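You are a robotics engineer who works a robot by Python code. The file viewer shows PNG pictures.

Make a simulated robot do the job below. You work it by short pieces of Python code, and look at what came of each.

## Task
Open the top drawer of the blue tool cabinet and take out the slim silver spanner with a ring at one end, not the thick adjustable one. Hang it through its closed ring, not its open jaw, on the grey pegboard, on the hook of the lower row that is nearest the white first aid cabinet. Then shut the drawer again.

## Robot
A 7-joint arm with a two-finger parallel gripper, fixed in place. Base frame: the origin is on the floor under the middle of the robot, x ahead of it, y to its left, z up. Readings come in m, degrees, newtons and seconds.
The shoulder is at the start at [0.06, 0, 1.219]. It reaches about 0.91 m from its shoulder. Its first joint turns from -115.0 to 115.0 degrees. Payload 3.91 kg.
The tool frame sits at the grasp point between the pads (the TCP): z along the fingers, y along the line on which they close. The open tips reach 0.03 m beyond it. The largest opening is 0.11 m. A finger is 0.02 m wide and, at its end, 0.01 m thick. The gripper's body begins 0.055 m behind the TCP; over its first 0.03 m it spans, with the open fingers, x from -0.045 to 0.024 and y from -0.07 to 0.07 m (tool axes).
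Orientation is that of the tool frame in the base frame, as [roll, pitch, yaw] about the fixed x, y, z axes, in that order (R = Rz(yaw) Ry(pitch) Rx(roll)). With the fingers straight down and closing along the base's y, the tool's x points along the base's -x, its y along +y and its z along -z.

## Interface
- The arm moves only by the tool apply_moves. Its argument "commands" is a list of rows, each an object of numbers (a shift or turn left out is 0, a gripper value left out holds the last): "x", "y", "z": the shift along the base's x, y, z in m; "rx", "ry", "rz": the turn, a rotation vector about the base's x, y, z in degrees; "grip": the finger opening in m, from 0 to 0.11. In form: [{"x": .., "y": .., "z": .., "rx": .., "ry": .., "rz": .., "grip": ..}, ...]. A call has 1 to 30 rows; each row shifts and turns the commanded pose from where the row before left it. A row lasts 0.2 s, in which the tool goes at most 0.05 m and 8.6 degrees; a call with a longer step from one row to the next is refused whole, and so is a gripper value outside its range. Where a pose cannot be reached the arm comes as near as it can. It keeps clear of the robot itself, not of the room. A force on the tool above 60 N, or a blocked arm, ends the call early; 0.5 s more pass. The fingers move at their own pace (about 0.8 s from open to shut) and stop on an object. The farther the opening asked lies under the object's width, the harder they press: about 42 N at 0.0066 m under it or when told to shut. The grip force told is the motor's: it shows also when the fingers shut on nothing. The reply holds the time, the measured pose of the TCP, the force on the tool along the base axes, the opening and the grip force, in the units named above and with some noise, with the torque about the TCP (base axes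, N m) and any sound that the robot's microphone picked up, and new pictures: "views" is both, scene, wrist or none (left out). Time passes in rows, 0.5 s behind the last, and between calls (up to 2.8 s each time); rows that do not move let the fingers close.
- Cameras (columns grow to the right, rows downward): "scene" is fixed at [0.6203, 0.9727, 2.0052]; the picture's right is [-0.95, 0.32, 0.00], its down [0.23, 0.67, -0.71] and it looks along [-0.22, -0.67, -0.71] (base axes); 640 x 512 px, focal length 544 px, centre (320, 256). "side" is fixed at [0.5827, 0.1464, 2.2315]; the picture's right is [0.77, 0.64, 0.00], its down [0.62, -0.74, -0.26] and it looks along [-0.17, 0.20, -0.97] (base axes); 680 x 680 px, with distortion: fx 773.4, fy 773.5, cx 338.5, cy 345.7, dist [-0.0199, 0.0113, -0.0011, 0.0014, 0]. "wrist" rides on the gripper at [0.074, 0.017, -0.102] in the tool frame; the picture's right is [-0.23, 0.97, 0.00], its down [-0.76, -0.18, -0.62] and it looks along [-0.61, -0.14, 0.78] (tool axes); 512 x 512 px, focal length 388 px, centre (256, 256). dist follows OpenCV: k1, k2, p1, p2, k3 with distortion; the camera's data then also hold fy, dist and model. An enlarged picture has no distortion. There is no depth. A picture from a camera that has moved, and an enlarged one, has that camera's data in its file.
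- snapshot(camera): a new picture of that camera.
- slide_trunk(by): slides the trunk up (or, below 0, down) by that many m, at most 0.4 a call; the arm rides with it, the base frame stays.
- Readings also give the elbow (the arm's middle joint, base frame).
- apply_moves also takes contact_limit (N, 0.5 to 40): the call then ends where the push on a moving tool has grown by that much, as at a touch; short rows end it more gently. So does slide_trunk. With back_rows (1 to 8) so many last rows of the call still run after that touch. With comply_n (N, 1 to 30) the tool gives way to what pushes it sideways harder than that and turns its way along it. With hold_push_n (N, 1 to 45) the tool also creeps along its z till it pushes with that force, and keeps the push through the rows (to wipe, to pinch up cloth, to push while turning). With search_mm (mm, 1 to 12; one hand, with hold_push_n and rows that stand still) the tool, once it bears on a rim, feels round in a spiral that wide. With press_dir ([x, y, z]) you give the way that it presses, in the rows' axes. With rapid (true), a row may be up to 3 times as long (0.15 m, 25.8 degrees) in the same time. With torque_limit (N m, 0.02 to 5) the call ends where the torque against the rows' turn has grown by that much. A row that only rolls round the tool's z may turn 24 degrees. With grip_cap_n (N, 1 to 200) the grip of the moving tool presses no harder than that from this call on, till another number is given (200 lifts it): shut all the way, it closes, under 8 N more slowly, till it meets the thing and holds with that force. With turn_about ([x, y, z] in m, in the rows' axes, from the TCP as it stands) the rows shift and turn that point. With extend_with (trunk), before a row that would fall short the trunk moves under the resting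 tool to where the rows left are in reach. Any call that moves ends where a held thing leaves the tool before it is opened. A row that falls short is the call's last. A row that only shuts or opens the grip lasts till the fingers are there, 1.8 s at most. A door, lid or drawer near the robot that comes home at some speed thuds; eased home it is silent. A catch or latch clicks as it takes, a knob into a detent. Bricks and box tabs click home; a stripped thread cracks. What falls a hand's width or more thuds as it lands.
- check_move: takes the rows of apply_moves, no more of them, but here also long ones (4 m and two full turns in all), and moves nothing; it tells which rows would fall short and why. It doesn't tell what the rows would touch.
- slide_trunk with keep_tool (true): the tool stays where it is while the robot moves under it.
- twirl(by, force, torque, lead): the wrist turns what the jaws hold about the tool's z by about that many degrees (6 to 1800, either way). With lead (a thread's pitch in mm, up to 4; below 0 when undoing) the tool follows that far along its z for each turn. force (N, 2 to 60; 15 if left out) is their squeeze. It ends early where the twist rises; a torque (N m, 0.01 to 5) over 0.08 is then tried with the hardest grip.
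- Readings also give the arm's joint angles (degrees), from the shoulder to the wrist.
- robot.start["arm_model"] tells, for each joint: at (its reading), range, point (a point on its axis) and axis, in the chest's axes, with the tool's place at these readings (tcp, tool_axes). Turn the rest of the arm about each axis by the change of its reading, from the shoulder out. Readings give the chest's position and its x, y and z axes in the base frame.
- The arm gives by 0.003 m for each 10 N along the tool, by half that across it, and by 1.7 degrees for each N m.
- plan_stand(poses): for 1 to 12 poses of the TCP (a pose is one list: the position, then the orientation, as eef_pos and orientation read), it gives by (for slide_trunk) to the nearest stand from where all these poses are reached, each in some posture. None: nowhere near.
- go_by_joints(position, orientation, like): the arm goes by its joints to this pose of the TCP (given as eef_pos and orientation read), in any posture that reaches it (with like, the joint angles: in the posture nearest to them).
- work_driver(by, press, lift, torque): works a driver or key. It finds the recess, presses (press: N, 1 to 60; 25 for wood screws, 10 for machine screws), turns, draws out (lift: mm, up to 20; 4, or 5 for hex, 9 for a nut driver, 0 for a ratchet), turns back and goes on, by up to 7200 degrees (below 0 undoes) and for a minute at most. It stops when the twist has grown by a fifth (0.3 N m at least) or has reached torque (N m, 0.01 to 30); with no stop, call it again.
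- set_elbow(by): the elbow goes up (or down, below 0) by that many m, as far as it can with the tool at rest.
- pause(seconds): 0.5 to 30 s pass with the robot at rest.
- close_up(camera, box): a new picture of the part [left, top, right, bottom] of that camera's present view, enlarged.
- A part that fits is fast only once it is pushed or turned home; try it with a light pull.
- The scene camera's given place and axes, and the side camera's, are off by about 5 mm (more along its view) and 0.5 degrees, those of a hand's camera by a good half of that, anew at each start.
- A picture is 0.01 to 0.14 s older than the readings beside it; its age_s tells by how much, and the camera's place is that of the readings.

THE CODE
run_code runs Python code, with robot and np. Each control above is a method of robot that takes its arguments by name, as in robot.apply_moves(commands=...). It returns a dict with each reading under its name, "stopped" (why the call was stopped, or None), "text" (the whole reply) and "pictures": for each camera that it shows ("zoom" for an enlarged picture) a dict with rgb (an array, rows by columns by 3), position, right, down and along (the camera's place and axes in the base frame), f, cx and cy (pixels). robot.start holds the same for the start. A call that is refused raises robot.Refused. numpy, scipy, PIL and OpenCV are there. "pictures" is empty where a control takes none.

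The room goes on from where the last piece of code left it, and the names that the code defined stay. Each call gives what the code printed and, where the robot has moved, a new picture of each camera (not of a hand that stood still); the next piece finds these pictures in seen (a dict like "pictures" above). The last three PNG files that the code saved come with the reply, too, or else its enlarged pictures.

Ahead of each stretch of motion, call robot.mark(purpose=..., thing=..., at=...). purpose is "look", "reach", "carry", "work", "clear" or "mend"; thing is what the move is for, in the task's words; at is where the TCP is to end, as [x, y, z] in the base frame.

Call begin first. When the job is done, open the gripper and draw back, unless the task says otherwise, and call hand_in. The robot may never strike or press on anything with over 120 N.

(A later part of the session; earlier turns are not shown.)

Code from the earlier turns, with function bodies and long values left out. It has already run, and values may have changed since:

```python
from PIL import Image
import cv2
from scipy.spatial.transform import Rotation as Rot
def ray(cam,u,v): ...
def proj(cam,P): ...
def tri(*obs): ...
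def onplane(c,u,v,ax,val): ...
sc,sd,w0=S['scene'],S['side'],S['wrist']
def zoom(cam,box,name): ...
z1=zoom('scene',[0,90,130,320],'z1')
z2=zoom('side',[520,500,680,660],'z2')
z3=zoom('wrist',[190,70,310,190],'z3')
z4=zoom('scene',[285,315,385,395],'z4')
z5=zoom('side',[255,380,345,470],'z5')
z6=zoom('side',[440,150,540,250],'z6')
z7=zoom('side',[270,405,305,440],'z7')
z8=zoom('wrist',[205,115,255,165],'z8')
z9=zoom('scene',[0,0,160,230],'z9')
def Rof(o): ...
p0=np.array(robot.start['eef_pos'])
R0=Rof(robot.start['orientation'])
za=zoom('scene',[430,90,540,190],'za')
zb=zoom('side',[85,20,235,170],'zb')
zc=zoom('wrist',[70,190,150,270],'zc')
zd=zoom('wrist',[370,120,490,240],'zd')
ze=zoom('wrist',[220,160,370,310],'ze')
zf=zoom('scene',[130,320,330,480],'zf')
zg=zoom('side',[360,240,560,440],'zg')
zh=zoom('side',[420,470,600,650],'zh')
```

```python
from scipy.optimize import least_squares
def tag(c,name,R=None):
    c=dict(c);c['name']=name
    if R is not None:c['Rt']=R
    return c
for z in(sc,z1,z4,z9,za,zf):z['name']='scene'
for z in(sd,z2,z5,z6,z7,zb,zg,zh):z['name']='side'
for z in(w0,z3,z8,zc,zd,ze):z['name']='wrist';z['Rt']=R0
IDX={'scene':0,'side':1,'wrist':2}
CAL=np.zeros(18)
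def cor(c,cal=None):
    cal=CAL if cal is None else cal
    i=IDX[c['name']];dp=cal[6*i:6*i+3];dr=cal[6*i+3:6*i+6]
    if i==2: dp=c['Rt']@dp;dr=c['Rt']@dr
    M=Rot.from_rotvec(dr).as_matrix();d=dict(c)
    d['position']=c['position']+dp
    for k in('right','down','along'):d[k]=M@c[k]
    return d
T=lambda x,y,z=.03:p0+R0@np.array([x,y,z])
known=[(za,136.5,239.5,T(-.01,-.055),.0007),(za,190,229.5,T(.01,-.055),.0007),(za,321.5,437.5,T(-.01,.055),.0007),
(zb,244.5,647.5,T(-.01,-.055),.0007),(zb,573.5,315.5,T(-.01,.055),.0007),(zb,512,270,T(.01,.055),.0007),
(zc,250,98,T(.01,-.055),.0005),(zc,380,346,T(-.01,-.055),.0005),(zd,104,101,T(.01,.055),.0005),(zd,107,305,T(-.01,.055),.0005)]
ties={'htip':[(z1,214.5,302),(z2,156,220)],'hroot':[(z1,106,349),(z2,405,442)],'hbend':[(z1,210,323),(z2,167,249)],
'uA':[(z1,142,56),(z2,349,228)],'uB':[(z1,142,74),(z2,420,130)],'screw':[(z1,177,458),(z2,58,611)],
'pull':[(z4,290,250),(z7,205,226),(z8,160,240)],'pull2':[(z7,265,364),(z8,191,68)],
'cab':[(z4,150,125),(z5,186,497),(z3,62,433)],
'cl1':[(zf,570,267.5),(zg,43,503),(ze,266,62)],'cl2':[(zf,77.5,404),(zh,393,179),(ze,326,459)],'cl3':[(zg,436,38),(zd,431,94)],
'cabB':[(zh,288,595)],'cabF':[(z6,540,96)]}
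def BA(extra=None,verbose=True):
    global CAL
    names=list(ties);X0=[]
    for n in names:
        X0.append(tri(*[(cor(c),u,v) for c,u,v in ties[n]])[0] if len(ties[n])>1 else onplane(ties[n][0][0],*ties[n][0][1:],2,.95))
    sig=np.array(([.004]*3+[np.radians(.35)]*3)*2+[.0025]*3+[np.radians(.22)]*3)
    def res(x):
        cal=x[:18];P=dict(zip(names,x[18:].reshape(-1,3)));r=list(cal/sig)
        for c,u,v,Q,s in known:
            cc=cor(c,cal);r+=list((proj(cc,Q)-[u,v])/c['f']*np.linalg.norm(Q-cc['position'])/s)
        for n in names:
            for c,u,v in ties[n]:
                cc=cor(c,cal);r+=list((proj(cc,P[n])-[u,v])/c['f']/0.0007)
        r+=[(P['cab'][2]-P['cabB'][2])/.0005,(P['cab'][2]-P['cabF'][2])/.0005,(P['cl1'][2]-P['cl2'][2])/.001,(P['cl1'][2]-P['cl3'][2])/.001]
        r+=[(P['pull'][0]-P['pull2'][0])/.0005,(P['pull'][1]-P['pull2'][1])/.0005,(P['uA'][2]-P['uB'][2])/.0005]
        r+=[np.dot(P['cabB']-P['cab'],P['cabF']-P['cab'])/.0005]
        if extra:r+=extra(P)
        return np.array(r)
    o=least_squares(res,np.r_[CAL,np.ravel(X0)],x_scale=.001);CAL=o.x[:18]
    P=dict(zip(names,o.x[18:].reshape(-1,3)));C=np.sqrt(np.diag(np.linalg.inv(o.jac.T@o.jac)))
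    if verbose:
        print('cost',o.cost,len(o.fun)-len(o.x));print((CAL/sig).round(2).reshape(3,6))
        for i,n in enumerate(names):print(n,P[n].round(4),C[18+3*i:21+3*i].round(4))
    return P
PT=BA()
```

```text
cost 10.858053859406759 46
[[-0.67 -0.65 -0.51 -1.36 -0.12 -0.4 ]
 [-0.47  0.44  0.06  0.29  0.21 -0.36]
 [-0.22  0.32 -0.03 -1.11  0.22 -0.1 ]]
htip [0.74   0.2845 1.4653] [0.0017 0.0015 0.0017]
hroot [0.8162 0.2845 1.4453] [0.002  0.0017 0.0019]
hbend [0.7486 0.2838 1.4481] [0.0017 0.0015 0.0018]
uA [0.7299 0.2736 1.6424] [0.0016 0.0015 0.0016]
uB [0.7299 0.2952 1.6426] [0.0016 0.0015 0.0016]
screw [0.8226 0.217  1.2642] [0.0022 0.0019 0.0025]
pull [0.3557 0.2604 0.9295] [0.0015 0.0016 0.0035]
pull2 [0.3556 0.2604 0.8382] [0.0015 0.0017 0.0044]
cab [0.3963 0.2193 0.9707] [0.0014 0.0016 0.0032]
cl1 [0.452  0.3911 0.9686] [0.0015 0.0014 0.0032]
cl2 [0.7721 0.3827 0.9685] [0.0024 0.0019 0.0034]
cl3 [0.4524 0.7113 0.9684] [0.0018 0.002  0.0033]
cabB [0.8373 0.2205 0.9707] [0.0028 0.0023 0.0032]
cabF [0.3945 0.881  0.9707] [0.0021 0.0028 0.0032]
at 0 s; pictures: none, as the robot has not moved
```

```python
C=cor
px,py,pz=PT['pull']
print('lip bottom',onplane(C(z8),164,191,1,py),onplane(C(z8),164,191,0,px))
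print('pull root',onplane(C(z8),206,402,2,pz),onplane(C(z7),384,374,2,pz), 'lip inner',onplane(C(z7),240,276,1,py),onplane(C(z7),220,262,1,py))
print('drawer top edge',onplane(C(z8),400,362,0,.39),onplane(C(z8),130,253,0,.39))
print('far pull',onplane(C(z6),296,191,2,pz))
print('hook2 tip',onplane(C(z1),121,358,0,.74),onplane(C(z1),121,358,2,1.4653))
print('shelf',tri((C(z1),288,470),(C(z2),83,39)))
print('firstaid',onplane(C(z9),152,493,0,.835),onplane(C(z9),310,461,2,1.25))
for uv in[(130,340),(100,290),(50,250),(0,222),(120,420),(60,475)]:print('chest',onplane(C(sd),*uv,2,1.09))
AM=robot.start['arm_model'];chest=np.array(robot.start['chest position'])
def FK(q,chest=chest):
    R=np.eye(3);t=np.zeros(3);pts=[]
    for i in range(7):
        a=np.array(AM['axis'][i]);a/=np.linalg.norm(a);p=np.array(AM['point'][i])
        pts.append(R@p+t+chest)
        Ri=Rot.from_rotvec(a*np.radians(q[i]-AM['at'][i])).as_matrix()
        t=R@(p-Ri@p)+t;R=R@Ri
    return R@np.array(AM['tcp'])+t+chest,R@np.array(AM['tool_axes']).T,np.array(pts)
lo,hi=np.array(AM['range']).T
def IK(p,R,q0,w=.0003):
    def f(q):
        a,b,_=FK(q);return np.r_[(a-p)*10,Rot.from_matrix(b@R.T).as_rotvec()*3,(q-q0)*w]
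    o=least_squares(f,np.clip(q0,lo+.1,hi-.1),bounds=(lo,hi));return o.x,np.abs(o.fun[:6]).max()
def frame(z,x):
    z=np.array(z,float);z/=np.linalg.norm(z);x=np.array(x,float);x-=z*(x@z);x/=np.linalg.norm(x);return np.c_[x,np.cross(z,x),z]
def interp(pa,Ra,pb,Rb,s):
    return pa+(pb-pa)*s,Rot.from_rotvec(Rot.from_matrix(Rb@Ra.T).as_rotvec()*s).as_matrix()@Ra
np.set_printoptions(suppress=True,linewidth=150)
for xs in(-1,1):
    Rg=frame([1,0,0],[0,xs,0]);q=np.array(AM['at']);print('tool x',xs)
    for s in np.linspace(0,1,11)[1:]:
        p,R=interp(p0,R0,np.array([.29,.53,.918]),Rg,s);q,e=IK(p,R,q)
        if s in(.5,1):print(q.round(0),round(e,3),FK(q)[2][3].round(2))
    for x in(.355,.25,.15,.08,.03):
        q,e=IK(np.array([x,.53,.918]),Rg,q);print(x,q.round(0),round(e,3),FK(q)[2][3].round(2))
```

```text
lip bottom [0.3538 0.2604 0.9103] [0.3557 0.2595 0.905 ]
pull root [0.3887 0.2599 0.9295] [0.3808 0.2602 0.9295] lip inner [0.3577 0.2604 0.9049] [0.3545 0.2604 0.9021]
drawer top edge [0.39   0.298  0.9279] [0.39   0.2374 0.8393]
far pull [0.3544 0.839  0.9295]
hook2 tip [0.74   0.5328 1.6407] [0.7992 0.3212 1.4653]
shelf (array([0.7249, 0.3324, 1.3403]), [0.0015, 0.0015])
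firstaid [0.835  0.0195 1.2825] [ 0.6983 -0.0234  1.25  ]
chest [0.1308 0.1874 1.09  ]
chest [0.0382 0.2158 1.09  ]
chest [-0.0703  0.2127  1.09  ]
chest [-0.1671  0.1948  1.09  ]
chest [0.2055 0.0881 1.09  ]
chest [ 0.1945 -0.0277  1.09  ]
tool x -1
[-84.  33.   4.  93. -45.  82.  69.] 0.0 [0.08 0.24 1.52]
[-94.  88. -11.  73. -83.  81.  70.] 0.0 [0.04 0.39 1.19]
0.355 [-89.  89. -14.  71. -86.  76.  70.] 0.0 [0.08 0.39 1.19]
0.25 [-97.  88.  -9.  73. -80.  84.  70.] 0.0 [0.02 0.39 1.2 ]
0.15 [-105.   88.   -5.   69.  -74.   91.   67.] 0.0 [-0.04  0.38  1.19]
0.08 [-110.   90.   -2.   63.  -71.   97.   64.] 0.0 [-0.07  0.37  1.18]
0.03 [-112.   92.    4.   57.  -73.  104.   62.] 0.0 [-0.09  0.36  1.16]
tool x 1
[-112.   19.  -33.  120.  -63.   31.  172.] 0.066 [0.02 0.15 1.57]
[-107.  149. -147.   73.   76.   75.  170.] 0.0 [0.01 0.22 0.9 ]
0.355 [-100.  147. -146.   71.   76.   68.  171.] 0.0 [0.04 0.24 0.91]
0.25 [-111.  149. -147.   73.   75.   79.  170.] 0.0 [-0.    0.22  0.9 ]
0.15 [-112.  139. -147.   57.   70.   89.  172.] 0.458 [-0.02  0.27  0.95]
0.08 [-112.  131. -147.   43.   68.   98.  172.] 0.68 [-0.04  0.3   0.99]
0.03 [-112.  125. -147.   31.   66.  104.  172.] 0.825 [-0.05  0.32  1.02]
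at 0 s; pictures: none, as the robot has not moved
```

```python
from scipy.interpolate import PchipInterpolator
cur={'p':p0.copy(),'R':R0.copy(),'g':.11,'q':np.array(robot.start['joint angles'])}
def upd(r,show=True):
    cur['p']=np.array(r['eef_pos']);cur['R']=Rof(r['orientation']);cur['q']=np.array(r['joint angles']);cur['r']=r
    if show:print({k:r[k] for k in('stopped','time_s','eef_pos','orientation','wrist_force','moment','grip_width','grasp_force','joint angles','elbow')});print([l for l in r['text'].split('\n') if any(w in l.lower() for w in('sound','heard','click','thud','short','stop'))])
    return r
def poses(wps,v=.04,w=7.,ramp=2.5,start=None):
    """wps: list of (p,R,grip); smooth curve through them, eased at both ends"""
    W=[start or (cur['p'],cur['R'],cur['g'])]+[(np.array(p,float),R,g) for p,R,g in wps]
    Rs=W[0][1];rv=np.array([Rot.from_matrix(R@Rs.T).as_rotvec() for _,R,_ in W]);P=np.array([x[0] for x in W]);G=np.array([x[2] for x in W])
    d=np.maximum(np.linalg.norm(np.diff(P,axis=0),axis=1)/v,np.degrees(np.linalg.norm(np.diff(rv,axis=0),axis=1))/w)+1e-6
    t=np.r_[0,np.cumsum(d)];f=PchipInterpolator(t,np.c_[P,rv,G])
    tt=np.linspace(0,t[-1],600);Y=f(tt)
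    ds=np.maximum(np.linalg.norm(np.diff(Y[:,:3],axis=0),axis=1)/v,np.degrees(np.linalg.norm(np.diff(Y[:,3:6],axis=0),axis=1))/w)+1e-9
    s=np.r_[0,np.cumsum(ds)];n=max(2,int(np.ceil(s[-1]+ramp-1)))
    k=np.arange(n)+.5;sp=np.minimum(1,np.minimum(k+.3,n-k+.3)/ramp);u=np.cumsum(sp)/sp.sum()*s[-1]
    Y=f(np.interp(u,s,tt));return [(y[:3],Rot.from_rotvec(y[3:6]).as_matrix()@Rs,float(np.clip(y[6],0,.11))) for y in Y]
def rows_of(ps,start=None):
    p,R,g=start or (cur['p'],cur['R'],cur['g']);out=[]
    for a,b,gg in ps:
        d=a-p;r=np.degrees(Rot.from_matrix(b@R.T).as_rotvec())
        row=dict(x=float(d[0]),y=float(d[1]),z=float(d[2]),rx=float(r[0]),ry=float(r[1]),rz=float(r[2]))
        if abs(gg-g)>=.004 or (abs(gg-g)>1e-6 and a is ps[-1][0]):
            if abs(ps[-1][2]-gg)<.004: gg=ps[-1][2]
            row['grip']=gg;g=gg
        out.append(row);p,R=a,b
    return out
def go(wps,v=.04,w=7.,ramp=2.5,views='none',**kw):
    ps=poses(wps,v,w,ramp);rows=rows_of(ps);print(len(rows),'rows')
    r=robot.apply_moves(commands=rows,views=views,**kw) if views!='none' else robot.apply_moves(commands=rows,**kw)
    cur['g']=ps[-1][2];return upd(r)
def chk(wps,v=.04,w=7.,ramp=2.5):
    rows=rows_of(poses(wps,v,w,ramp));print(len(rows),robot.check_move(commands=rows)['text'])
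Rg=frame([1,0,0],[0,-1,0])
wp=[([.295,.53,.918],Rg,.056)]
chk(wp)
for p,R,g in poses(wp)[::3]:print(p.round(3),R[:,2].round(2),round(g,3))
```

```text
19 every row is in reach
[0.169 0.372 1.538] [ 0.02 -0.02 -1.  ] 0.109
[0.189 0.398 1.438] [ 0.23 -0.19 -0.95] 0.1
[0.212 0.426 1.327] [ 0.48 -0.3  -0.83] 0.091
[0.235 0.454 1.216] [ 0.7  -0.33 -0.63] 0.081
[0.257 0.483 1.105] [ 0.88 -0.27 -0.4 ] 0.072
[0.28  0.511 0.994] [ 0.98 -0.13 -0.15] 0.062
[0.295 0.53  0.918] [1. 0. 0.] 0.056
at 0 s; pictures: scene, wrist, side
```

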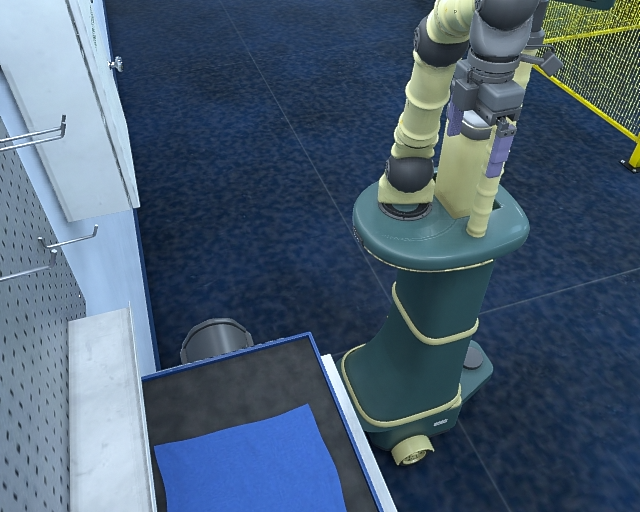

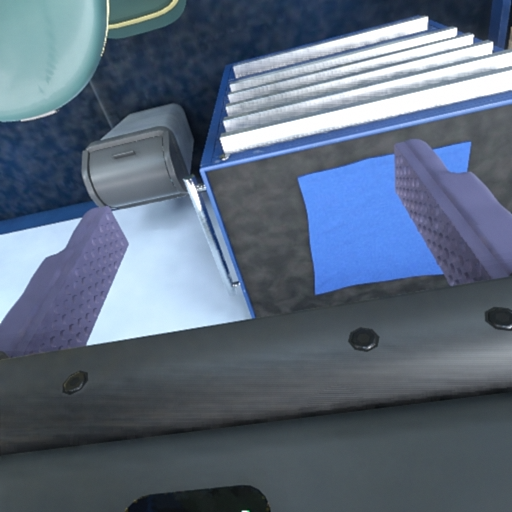

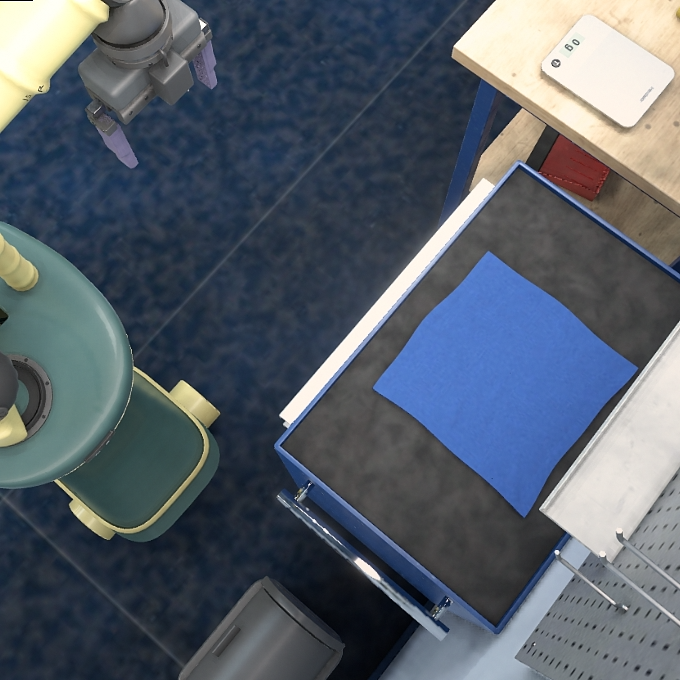

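```python
robot.mark(purpose='reach',thing='top drawer of the blue tool cabinet',at=[.348,.53,.918])
r=go(wp)
```

```text
19 rows
{'stopped': None, 'time_s': 4.5, 'eef_pos': [0.2936, 0.5297, 0.9174], 'orientation': [-90.0, -0.3, -89.9], 'wrist_force': [0.3, -0.5, 0.2], 'moment': [0.05, 0.0, 0.04], 'grip_width': 0.056, 'grasp_force': 0.0, 'joint angles': [-94.2, 88.3, -12.0, 72.8, -82.5, 79.9, 69.8], 'elbow': [0.0397, 0.3906, 1.1932]}
[]
at 4 s; pictures: scene, wrist, side
```

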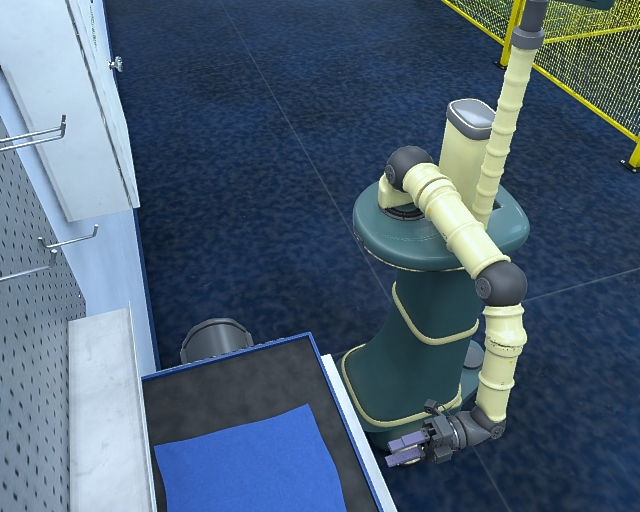

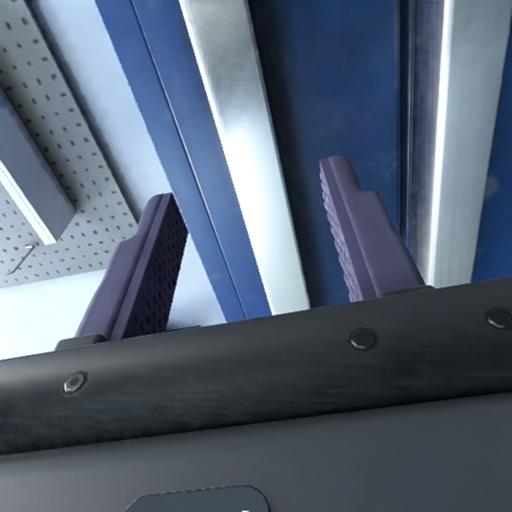

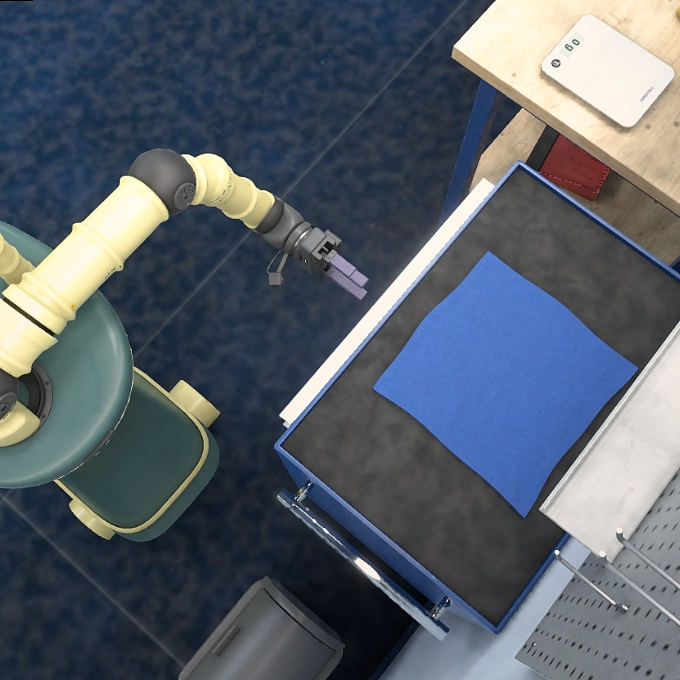

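```python
def wtag(c):
    c['name']='wrist';c['Rt']=cur['R'].copy();return c
def Z(cam,box,name):
    z=zoom(cam,box,name);z['name']=cam
    if cam=='wrist':z['Rt']=cur['R'].copy()
    return z
w1=wtag(seen['wrist']);p1,R1=cur['p'].copy(),cur['R'].copy()
for uv in[(184,10),(222,150),(271,312),(248,10),(274,150),(310,306),(443,10),(428,280),(510,30),(473,275)]:print(uv,onplane(C(w1),*uv,0,.3552))
zi=Z('scene',[375,410,455,474],'zi');zj=Z('side',[310,235,390,315],'zj')
for z,n in((zi,'zi'),(zj,'zj')):
    im=z['rgb'].copy()
    for sy in(-1,1):
        for x in(-.01,.01):
            u,v=proj(C(z),p1+R1@np.array([x,sy*.028,.03]));cv2.circle(im,(int(round(u)),int(round(v))),2,(255,0,0),-1);print(n,x,sy,round(u,1),round(v,1))
    Image.fromarray(im).save(n+'.png')
zk=Z('wrist',[0,150,150,300],'zk')
```

```text
(184, 10) [0.3552 0.4703 0.928 ]
(222, 150) [0.3552 0.5243 0.9293]
(271, 312) [0.3552 0.6314 0.9289]
(248, 10) [0.3552 0.4755 0.9056]
(274, 150) [0.3552 0.5295 0.9068]
(310, 306) [0.3552 0.6316 0.9049]
(443, 10) [0.3552 0.4912 0.8371]
(428, 280) [0.3552 0.6259 0.8362]
(510, 30) [0.3552 0.5033 0.8124]
(473, 275) [0.3552 0.6277 0.8116]
zi (512, 640, 3) 4352.2 -440.0 -1232.0
zj (680, 680, 3) 6576.8 242.4 941.2
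zi -0.01 -1 130.4 349.5
zi 0.01 -1 98.3 278.2
zi -0.01 1 111.0 446.0
zi 0.01 1 80.2 376.0
zj -0.01 -1 500.5 398.5
zj 0.01 -1 439.4 468.5
zj -0.01 1 489.7 488.2
zj 0.01 1 430.9 555.8
zk (512, 512, 3) 1324.4 873.8 361.8
at 4 s; pictures: zi.png, zj.png, zk.png
```

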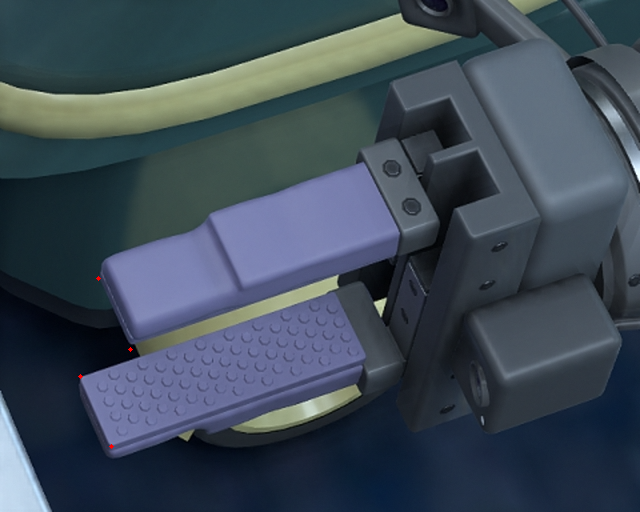

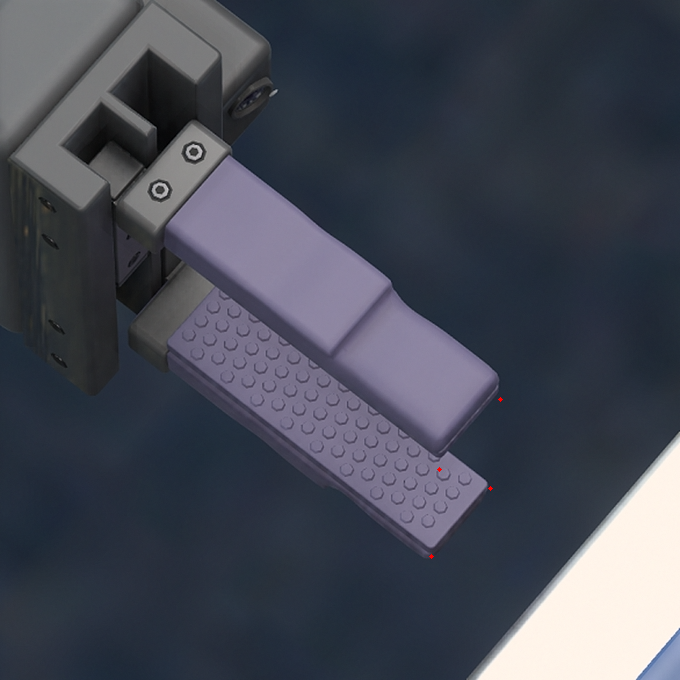

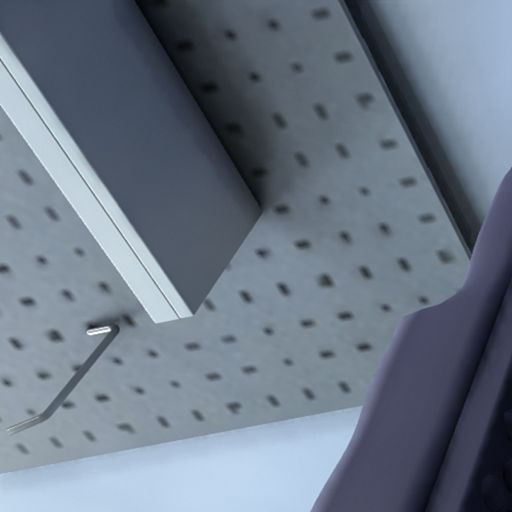

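```python
known+= [(zi,80.5,379,p1+R1@np.array([.01,.028,.03]),.001),(zi,111,446,p1+R1@np.array([-.01,.028,.03]),.001),(zj,488,485,p1+R1@np.array([-.01,.028,.03]),.001),(zj,430,549,p1+R1@np.array([.01,.028,.03]),.001)]
r=go([([.349,.53,.9174],Rg,.056)],v=.02,ramp=1.5)
r=upd(robot.apply_moves(commands=[dict(grip=0.0)]));cur['g']=0.
```

```text
4 rows
{'stopped': None, 'time_s': 5.9, 'eef_pos': [0.3501, 0.5308, 0.9178], 'orientation': [-89.9, 0.3, -89.9], 'wrist_force': [-1.0, -0.1, -0.2], 'moment': [-0.02, 0.02, -0.02], 'grip_width': 0.056, 'grasp_force': 0.0, 'joint angles': [-89.1, 88.5, -13.9, 71.3, -86.5, 76.6, 69.9], 'elbow': [0.0776, 0.3912, 1.1903]}
[]
{'stopped': None, 'time_s': 6.5, 'eef_pos': [0.3499, 0.531, 0.9149], 'orientation': [-90.0, 0.2, -89.9], 'wrist_force': [0.3, 2.4, -1.9], 'moment': [-0.06, 0.0, -0.01], 'grip_width': 0.024, 'grasp_force': 41.9, 'joint angles': [-89.1, 88.6, -13.9, 71.4, -86.5, 76.5, 69.9], 'elbow': [0.0776, 0.3912, 1.1903]}
[]
at 6 s; pictures: scene, wrist, side
```

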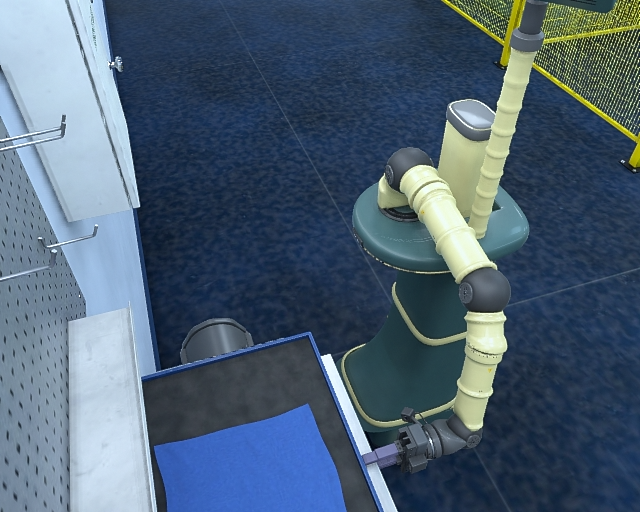

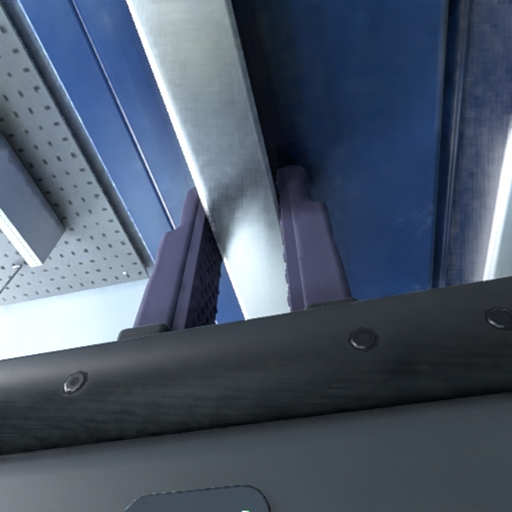

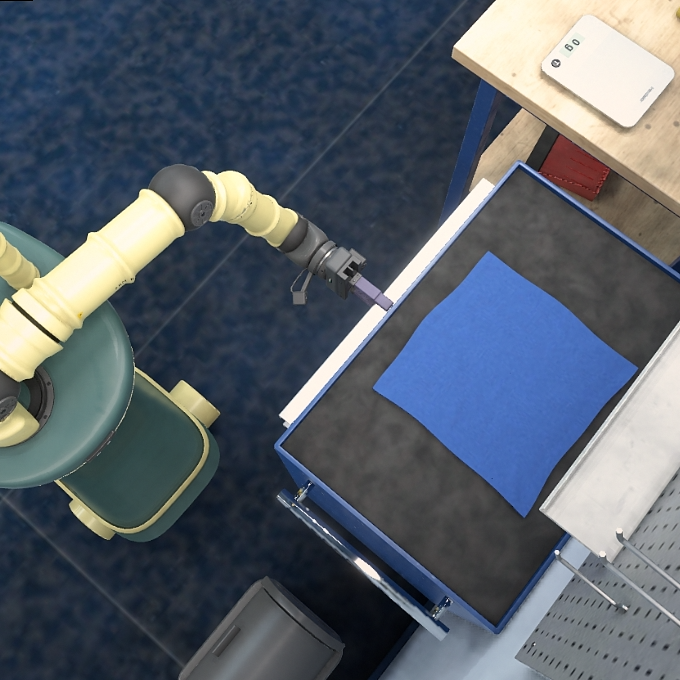

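```python
robot.mark(purpose='work',thing='top drawer of the blue tool cabinet',at=[.10,.53,.916])
r=upd(robot.apply_moves(commands=[dict(x=-.005)]*4,contact_limit=32))
if r['stopped'] is None and abs(r['wrist_force'][0])<20 and r['grip_width']>.02:
    st=[.008,.016]+[.022]*9+[.016,.008,.004]
    r=upd(robot.apply_moves(commands=[dict(x=-s) for s in st],comply_n=8))
print(r['text'])
```

```text
{'stopped': None, 'time_s': 7.8, 'eef_pos': [0.3325, 0.532, 0.9159], 'orientation': [-89.9, 0.1, -89.7], 'wrist_force': [3.3, 5.1, -3.0], 'moment': [-0.12, -0.02, 0.0], 'grip_width': 0.024, 'grasp_force': 41.8, 'joint angles': [-90.8, 88.4, -13.2, 72.1, -85.3, 77.8, 70.0], 'elbow': [0.0635, 0.3863, 1.1902]}
[]
{'stopped': "stopped in row 12: the arm was blocked (upper arm on the robot's body); the commanded pose is now the measured one", 'time_s': 10.5, 'eef_pos': [0.1415, 0.5317, 0.9154], 'orientation': [-89.9, 0.0, -90.2], 'wrist_force': [-0.5, 1.9, -0.2], 'moment': [-0.07, -0.07, 0.09], 'grip_width': 0.024, 'grasp_force': 42.5, 'joint angles': [-106.4, 88.7, -5.7, 68.6, -72.7, 91.3, 66.6], 'elbow': [-0.0475, 0.3739, 1.1867]}
['stops so far: 1', "stopped in row 12: the arm was blocked (upper arm on the robot's body); the commanded pose is now the measured one"]
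time_s: 10.5
eef_pos: [0.1415, 0.5317, 0.9154]
orientation: [-89.9, 0.0, -90.2]
wrist_force: [-0.5, 1.9, -0.2]
moment: [-0.07, -0.07, 0.09]
grip_width: 0.024
grasp_force: 42.5
joint angles: [-106.4, 88.7, -5.7, 68.6, -72.7, 91.3, 66.6]
elbow: [-0.0475, 0.3739, 1.1867]
joints allow a turn about the tool's z of: [0.0, -240.0]
the upper arm leant on something, up to 60 N
trunk travel left (down, up): [-0.801, 0.189]
chest position: [0.0, 0.0002, 1.2155]
chest axes: [[1.0, 0.0, 0.0001], [0.0, 1.0, -0.0006], [-0.0001, 0.0006, 1.0]]
hardest press of base, trunk or arm so far: 58 N
stops so far: 1
stopped in row 12: the arm was blocked (upper arm on the robot's body); the commanded pose is now the measured one
at 10 s; hardest press of base, trunk or arm so far: 58 N; pictures: scene, wrist, side
```

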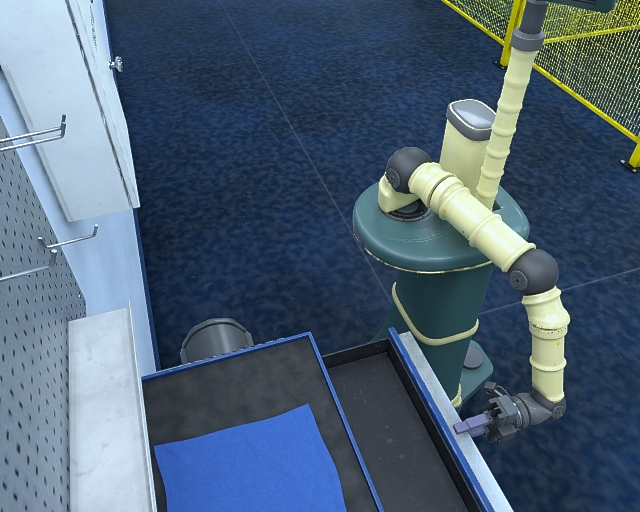

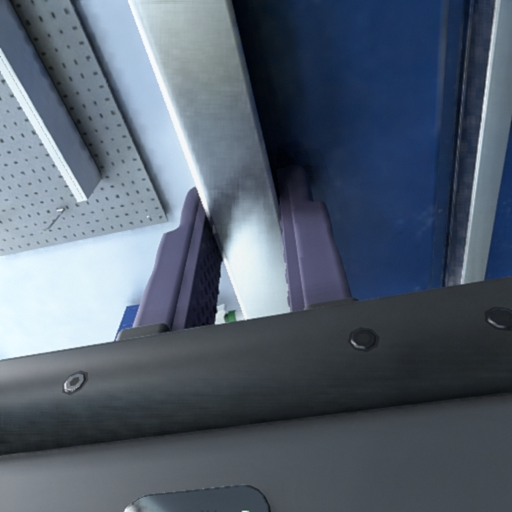

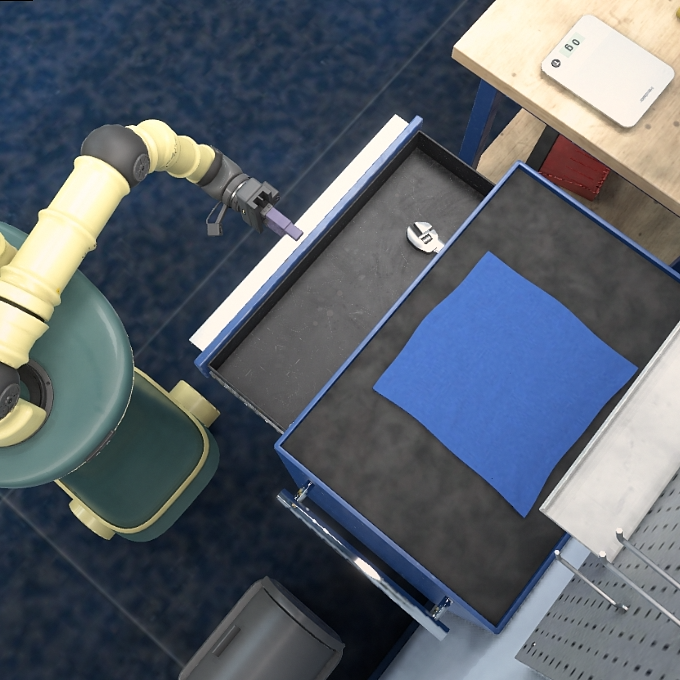

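```python
s2=dict(seen['side']);s2['name']='side';c2=dict(seen['scene']);c2['name']='scene'
print('mast base',tri((C(sc),477,232),(C(sd),24,277)))
print('mast top ray',onplane(C(c2),528,38,0,-.04),onplane(C(c2),528,38,1,.165))
zl=Z('side',[180,320,300,440],'zl');zm=Z('scene',[310,315,430,411],'zm');zn=Z('side',[270,170,530,430],'zn')
print(robot.check_move(commands=[dict(x=-.01)]*15)['text'])
```

```text
mast base (array([-0.0611,  0.1543,  1.1061]), [0.0008, 0.0008])
mast top ray [-0.04    0.1776  1.5977] [-0.0505  0.165   1.5912]
zl (680, 680, 3) 4369.6 897.5 145.4
zm (512, 640, 3) 2901.5 53.3 -314.7
zn (680, 680, 3) 2020.4 179.3 459.2
would fall short: row 12, 13, 14, 15 (row 12: the arm would meet the robot's body; short by 0.01 m and 0.0 degrees; no clear posture reaches the last pose from here; it does with the tool turned by [0.0, 30.0, 0.0] degrees about the base axes; with extend_with the robot looks for a place from which the rows are in reach)
at 10 s; hardest press of base, trunk or arm so far: 58 N; pictures: scene, wrist, side, zl.png, zm.png, zn.png
```

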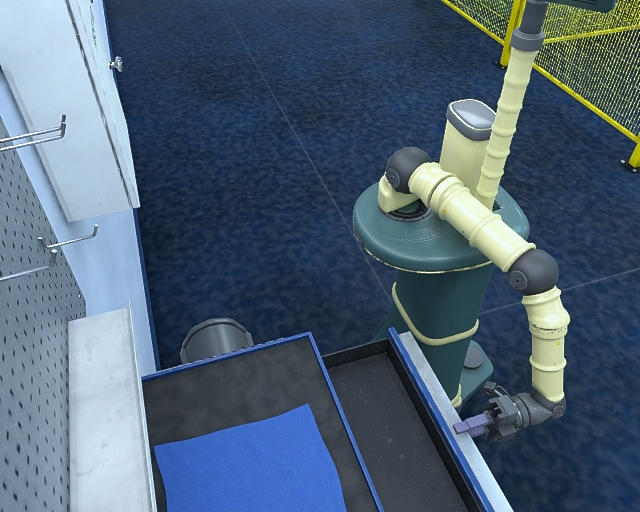

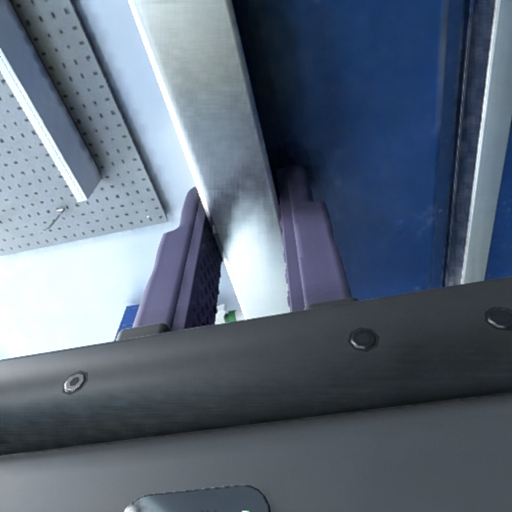

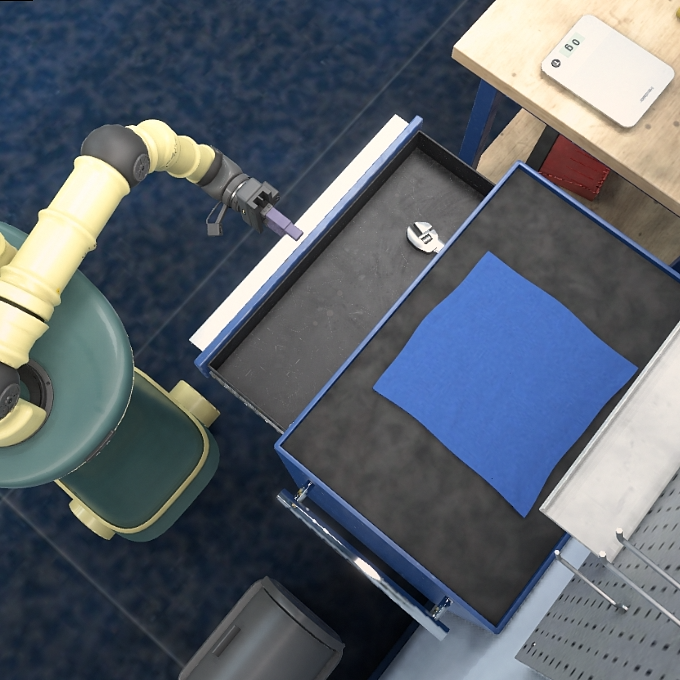

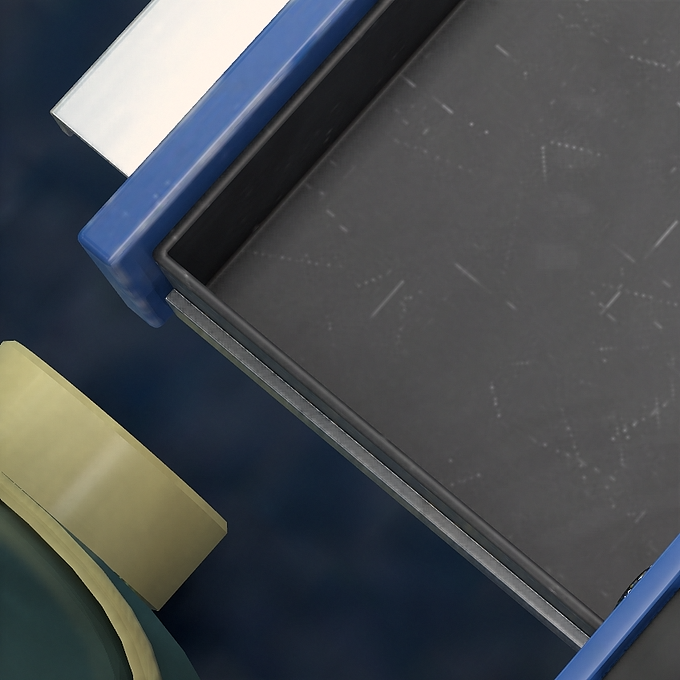

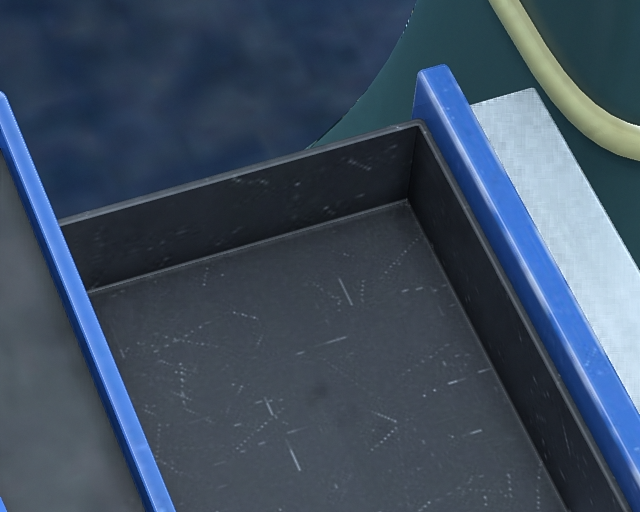

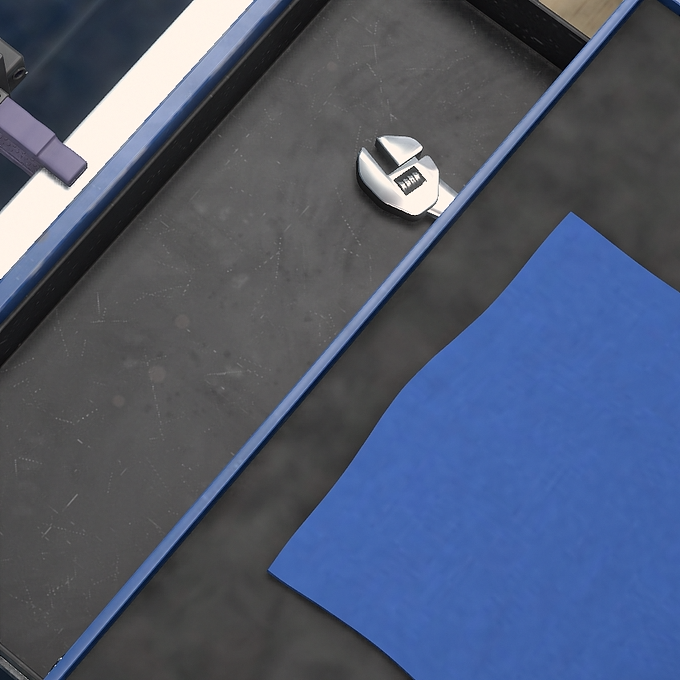

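```python
known=known[:14]
ties['fl0']=[(zl,208,286),(zm,408,200)]
ties['tray0']=[(zl,166,255),(zm,419,126)]
ties['pan0']=[(zl,79,238),(zm,445,65)]
ties['pan1']=[(zl,104,263),(zm,418,72)]
ties['pullo']=[(zl,51,113),(zm,535,88)]
ties['scr1']=[(zl,403,281),(zm,338,278)]
ties['scr2']=[(zl,372,317),(zm,353,305)]
for k in('scr1','scr2'):print(k,tri(*[(C(c),u,v) for c,u,v in ties[k]]));ties.pop(k)
PT=BA()
```

```text
scr1 (array([0.254 , 0.295 , 0.8747]), [0.0013, 0.0013])
scr2 (array([0.2411, 0.2846, 0.8299]), [0.001, 0.001])
cost 13.024126432462452 59
[[-0.72 -0.61 -0.54 -1.43 -0.17 -0.4 ]
 [-0.64  0.55  0.15  0.16  0.08 -0.43]
 [-0.23  0.36 -0.   -0.97  0.18  0.03]]
htip [0.74   0.2843 1.4654] [0.0012 0.0014 0.0014]
hroot [0.8162 0.2843 1.4453] [0.0013 0.0015 0.0015]
hbend [0.7486 0.2836 1.4482] [0.0012 0.0014 0.0014]
uA [0.7299 0.2735 1.6426] [0.0013 0.0014 0.0011]
uB [0.7299 0.2951 1.6428] [0.0013 0.0014 0.0011]
screw [0.8227 0.2165 1.2642] [0.0012 0.0015 0.0019]
pull [0.3559 0.2599 0.9292] [0.0008 0.0008 0.0018]
pull2 [0.3559 0.2599 0.8377] [0.0009 0.0008 0.0027]
cab [0.3965 0.2188 0.9705] [0.0008 0.0008 0.0017]
cl1 [0.4522 0.3907 0.9684] [0.0007 0.0007 0.0017]
cl2 [0.7724 0.3822 0.9683] [0.001  0.0011 0.0018]
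cl3 [0.4528 0.7109 0.9681] [0.0009 0.001  0.0019]
cabB [0.8377 0.2198 0.9705] [0.0013 0.0015 0.0018]
cabF [0.3951 0.8803 0.9705] [0.0014 0.0016 0.0018]
fl0 [0.2017 0.255  0.8579] [0.0012 0.0011 0.0026]
tray0 [0.1987 0.2501 0.9085] [0.0012 0.0011 0.0024]
pan0 [0.1807 0.2353 0.929 ] [0.0012 0.0011 0.0023]
pan1 [0.1928 0.2343 0.9281] [0.0012 0.0011 0.0023]
pullo [0.146  0.2593 0.9265] [0.0012 0.0011 0.0023]
at 10 s; hardest press of base, trunk or arm so far: 58 N; pictures: none, as the robot has not moved
```

```python
def Rp(th): 
    t=np.radians(th);return frame([np.cos(t),0,-np.sin(t)],[0,-1,0])
cur['g']=.024
st=(cur['p'],cur['R'],.09)
wp=[([.140,.535,.930],Rp(30),.09),([.158,.543,.950],Rp(60),.09),([.170,.55,.928],Rp(90),.09)]
ps=poses(wp,v=.03,w=7,start=st)
obs=np.array([[x,z] for x in np.linspace(.146,.195,30) for z in(.929,.926)]+[[.146,z] for z in np.linspace(.905,.929,10)]+[[.18,z] for z in np.linspace(.84,.929,20)]+[[.2,z] for z in np.linspace(.858,.909,20)])
def mastclear(q):
    pts=FK(q)[2];a,b=pts[1],pts[3];S=a+np.linspace(0,1,50)[:,None]*(b-a);return np.linalg.norm(S[:,:2]-[-.061,.154],axis=1).min()-.073
q=cur['q'].copy();print('now',mastclear(q))
for p,R,g in ps:
    L=(np.c_[obs[:,0],np.full(len(obs),p[1]),obs[:,1]]-p)@R
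    dy=np.maximum(np.maximum(g/2-abs(L[:,1]),abs(L[:,1])-g/2-.015),0);dz=np.maximum(L[:,2]-.03,0)
    q,e=IK(p,R,q);print(p.round(3),np.hypot(dy,dz).min().round(3),q.round(0),round(mastclear(q),3))
for x in(.1,.05,.02):
    q,e=IK(np.array([x,.55,.928]),Rp(90),q);print(x,q.round(0),round(mastclear(q),3))
rowsA=[dict(grip=.09),dict()]+rows_of(ps,st)
print(robot.check_move(commands=rowsA+[dict(x=-.05)]*3)['text'])
```

```text
now 0.002229766278607062
[0.141 0.532 0.916] 0.011 [-106.   88.   -5.   69.  -73.   90.   67.] 0.003
[0.141 0.532 0.918] 0.015 [-105.   85.   -3.   72.  -72.   86.   67.] 0.006
[0.14  0.533 0.922] 0.022 [-103.   81.   -1.   76.  -72.   81.   67.] 0.011
[0.14  0.534 0.925] 0.027 [-101.   77.    2.   80.  -72.   77.   67.] 0.017
[0.14  0.535 0.929] 0.026 [-98.  73.   4.  83. -72.  72.  66.] 0.024
[0.141 0.536 0.933] 0.024 [-95.  70.   6.  85. -71.  67.  64.] 0.032
[0.145 0.538 0.939] 0.02 [-92.  67.   9.  87. -70.  62.  62.] 0.042
[0.15  0.54  0.945] 0.016 [-87.  64.  12.  89. -69.  58.  58.] 0.052
[0.155 0.542 0.949] 0.012 [-83.  62.  15.  90. -67.  54.  54.] 0.063
[0.159 0.544 0.95 ] 0.013 [-78.  61.  18.  90. -64.  50.  49.] 0.074
[0.162 0.545 0.948] 0.015 [-73.  61.  22.  90. -61.  48.  43.] 0.084
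[0.165 0.547 0.944] 0.017 [-68.  62.  27.  89. -58.  46.  37.] 0.093
[0.168 0.548 0.937] 0.017 [-63.  64.  31.  88. -54.  44.  31.] 0.101
[0.169 0.55  0.931] 0.015 [-59.  66.  34.  86. -52.  44.  27.] 0.106
[0.17  0.55  0.928] 0.015 [-58.  67.  36.  86. -51.  44.  25.] 0.108
0.1 [-65.  66.  35.  88. -51.  43.  33.] 0.097
0.05 [-70.  66.  35.  89. -51.  42.  38.] 0.088
0.02 [-73.  66.  35.  88. -51.  42.  41.] 0.081
every row is in reach
at 10 s; hardest press of base, trunk or arm so far: 58 N; pictures: scene, wrist, side
```

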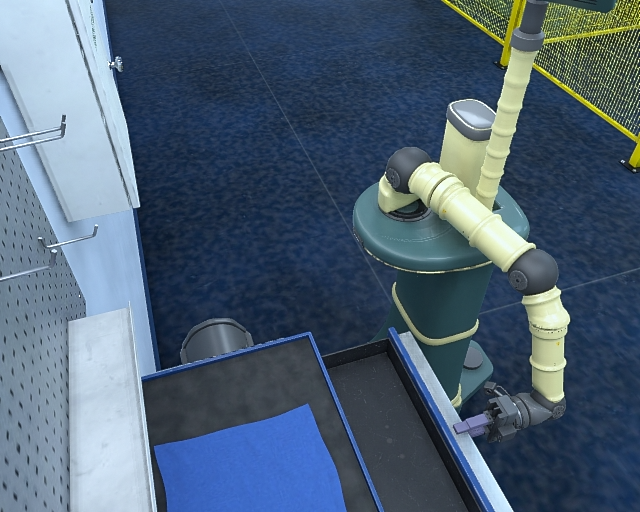

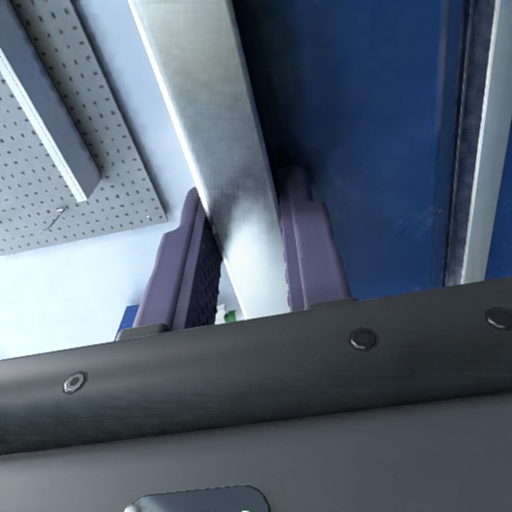

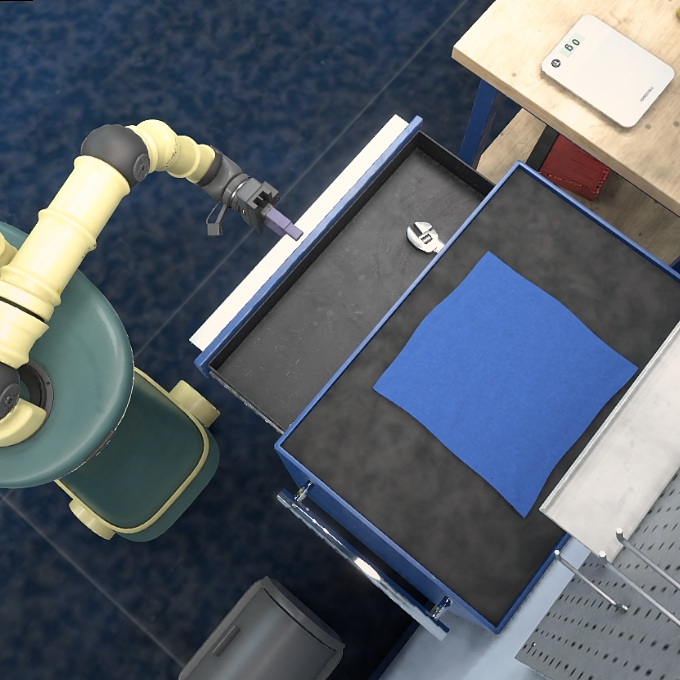

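```python
robot.mark(purpose='mend',thing='top drawer of the blue tool cabinet',at=[.170,.55,.928])
r=upd(robot.apply_moves(commands=[dict(grip=.09)]+rows_of(ps,st)));cur['g']=.09
print(mastclear(cur['q']));print(r['text'])
```

```text
{'stopped': None, 'time_s': 14.6, 'eef_pos': [0.1714, 0.5489, 0.9285], 'orientation': [-179.9, 0.0, -89.8], 'wrist_force': [-0.6, -0.7, 0.3], 'moment': [0.0, 0.0, 0.01], 'grip_width': 0.0897, 'grasp_force': 0.0, 'joint angles': [-57.3, 66.6, 36.1, 86.2, -50.5, 44.5, 24.2], 'elbow': [0.2397, 0.3241, 1.3418]}
['stops so far: 1']
0.10834932971973386
time_s: 14.6
eef_pos: [0.1714, 0.5489, 0.9285]
orientation: [-179.9, 0.0, -89.8]
wrist_force: [-0.6, -0.7, 0.3]
moment: [0.0, 0.0, 0.01]
grip_width: 0.0897
grasp_force: 0.0
joint angles: [-57.3, 66.6, 36.1, 86.2, -50.5, 44.5, 24.2]
elbow: [0.2397, 0.3241, 1.3418]
joints allow a turn about the tool's z of: [220.0, -210.0]
the upper arm leant on something, up to 39 N
trunk travel left (down, up): [-0.801, 0.189]
chest position: [0.0004, 0.0006, 1.2125]
chest axes: [[1.0, -0.0001, 0.0001], [0.0001, 1.0, -0.0002], [-0.0001, 0.0002, 1.0]]
hardest press of base, trunk or arm so far: 58 N
stops so far: 1
at 15 s; hardest press of base, trunk or arm so far: 58 N; pictures: scene, wrist, side
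```

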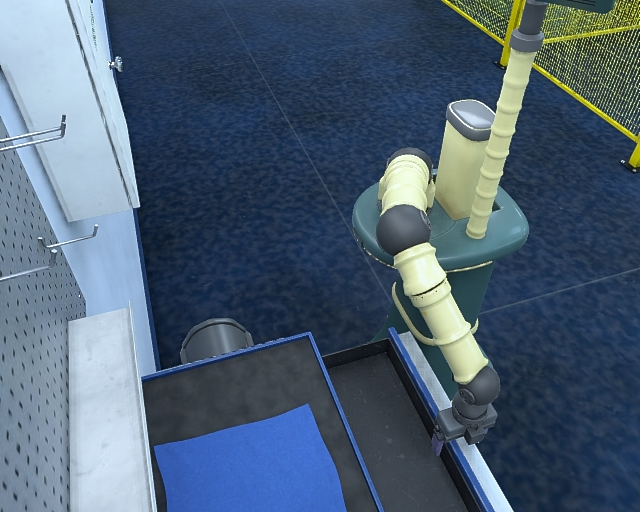

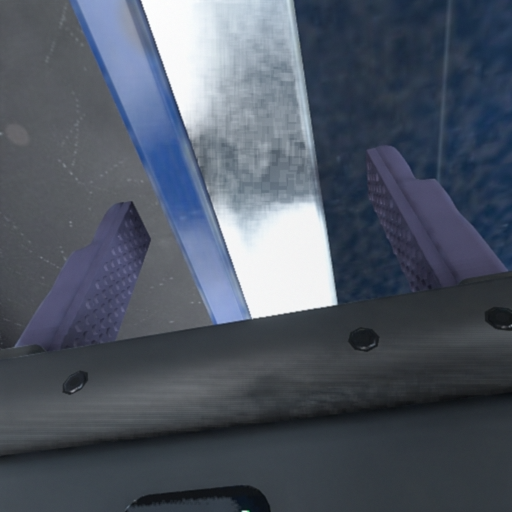

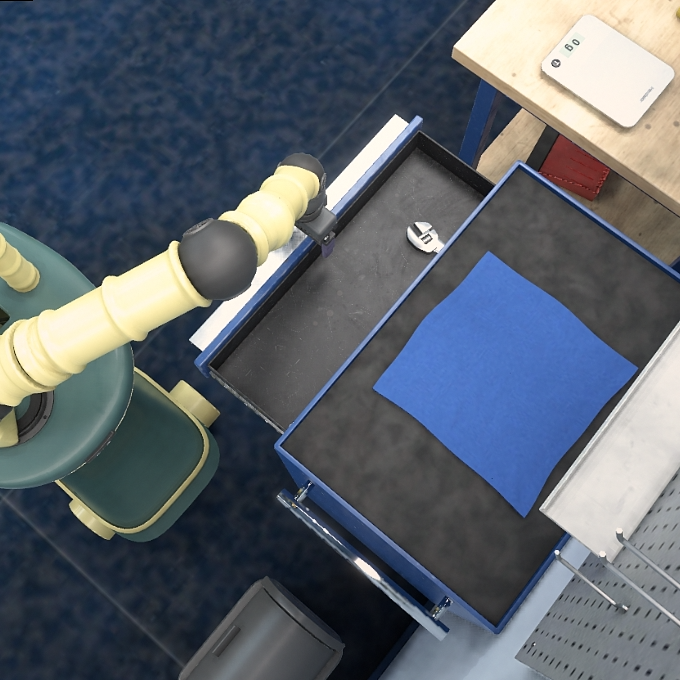

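```python
robot.mark(purpose='work',thing='top drawer of the blue tool cabinet',at=[.025,.549,.928])
r=upd(robot.apply_moves(commands=[dict(x=-.0146)]*10,contact_limit=16))
print(mastclear(cur['q']));print(r['text'])
```

```text
{'stopped': None, 'time_s': 20.8, 'eef_pos': [0.0254, 0.5496, 0.929], 'orientation': [-179.6, -0.1, -89.9], 'wrist_force': [2.7, 2.1, 0.8], 'moment': [0.05, -0.03, 0.0], 'grip_width': 0.0901, 'grasp_force': 1.6, 'joint angles': [-72.7, 65.2, 34.4, 88.9, -50.1, 42.3, 40.1], 'elbow': [0.1486, 0.3543, 1.3495]}
['stops so far: 1']
0.08230000656686624
time_s: 20.8
eef_pos: [0.0254, 0.5496, 0.929]
orientation: [-179.6, -0.1, -89.9]
wrist_force: [2.7, 2.1, 0.8]
moment: [0.05, -0.03, 0.0]
grip_width: 0.0901
grasp_force: 1.6
joint angles: [-72.7, 65.2, 34.4, 88.9, -50.1, 42.3, 40.1]
elbow: [0.1486, 0.3543, 1.3495]
joints allow a turn about the tool's z of: [190.0, -220.0]
trunk travel left (down, up): [-0.801, 0.189]
chest position: [0.0007, 0.0007, 1.2127]
chest axes: [[1.0, -0.0001, -0.0002], [0.0001, 1.0, -0.0004], [0.0002, 0.0004, 1.0]]
hardest press of base, trunk or arm so far: 58 N
stops so far: 1
at 21 s; hardest press of base, trunk or arm so far: 58 N; pictures: scene, wrist, side
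```

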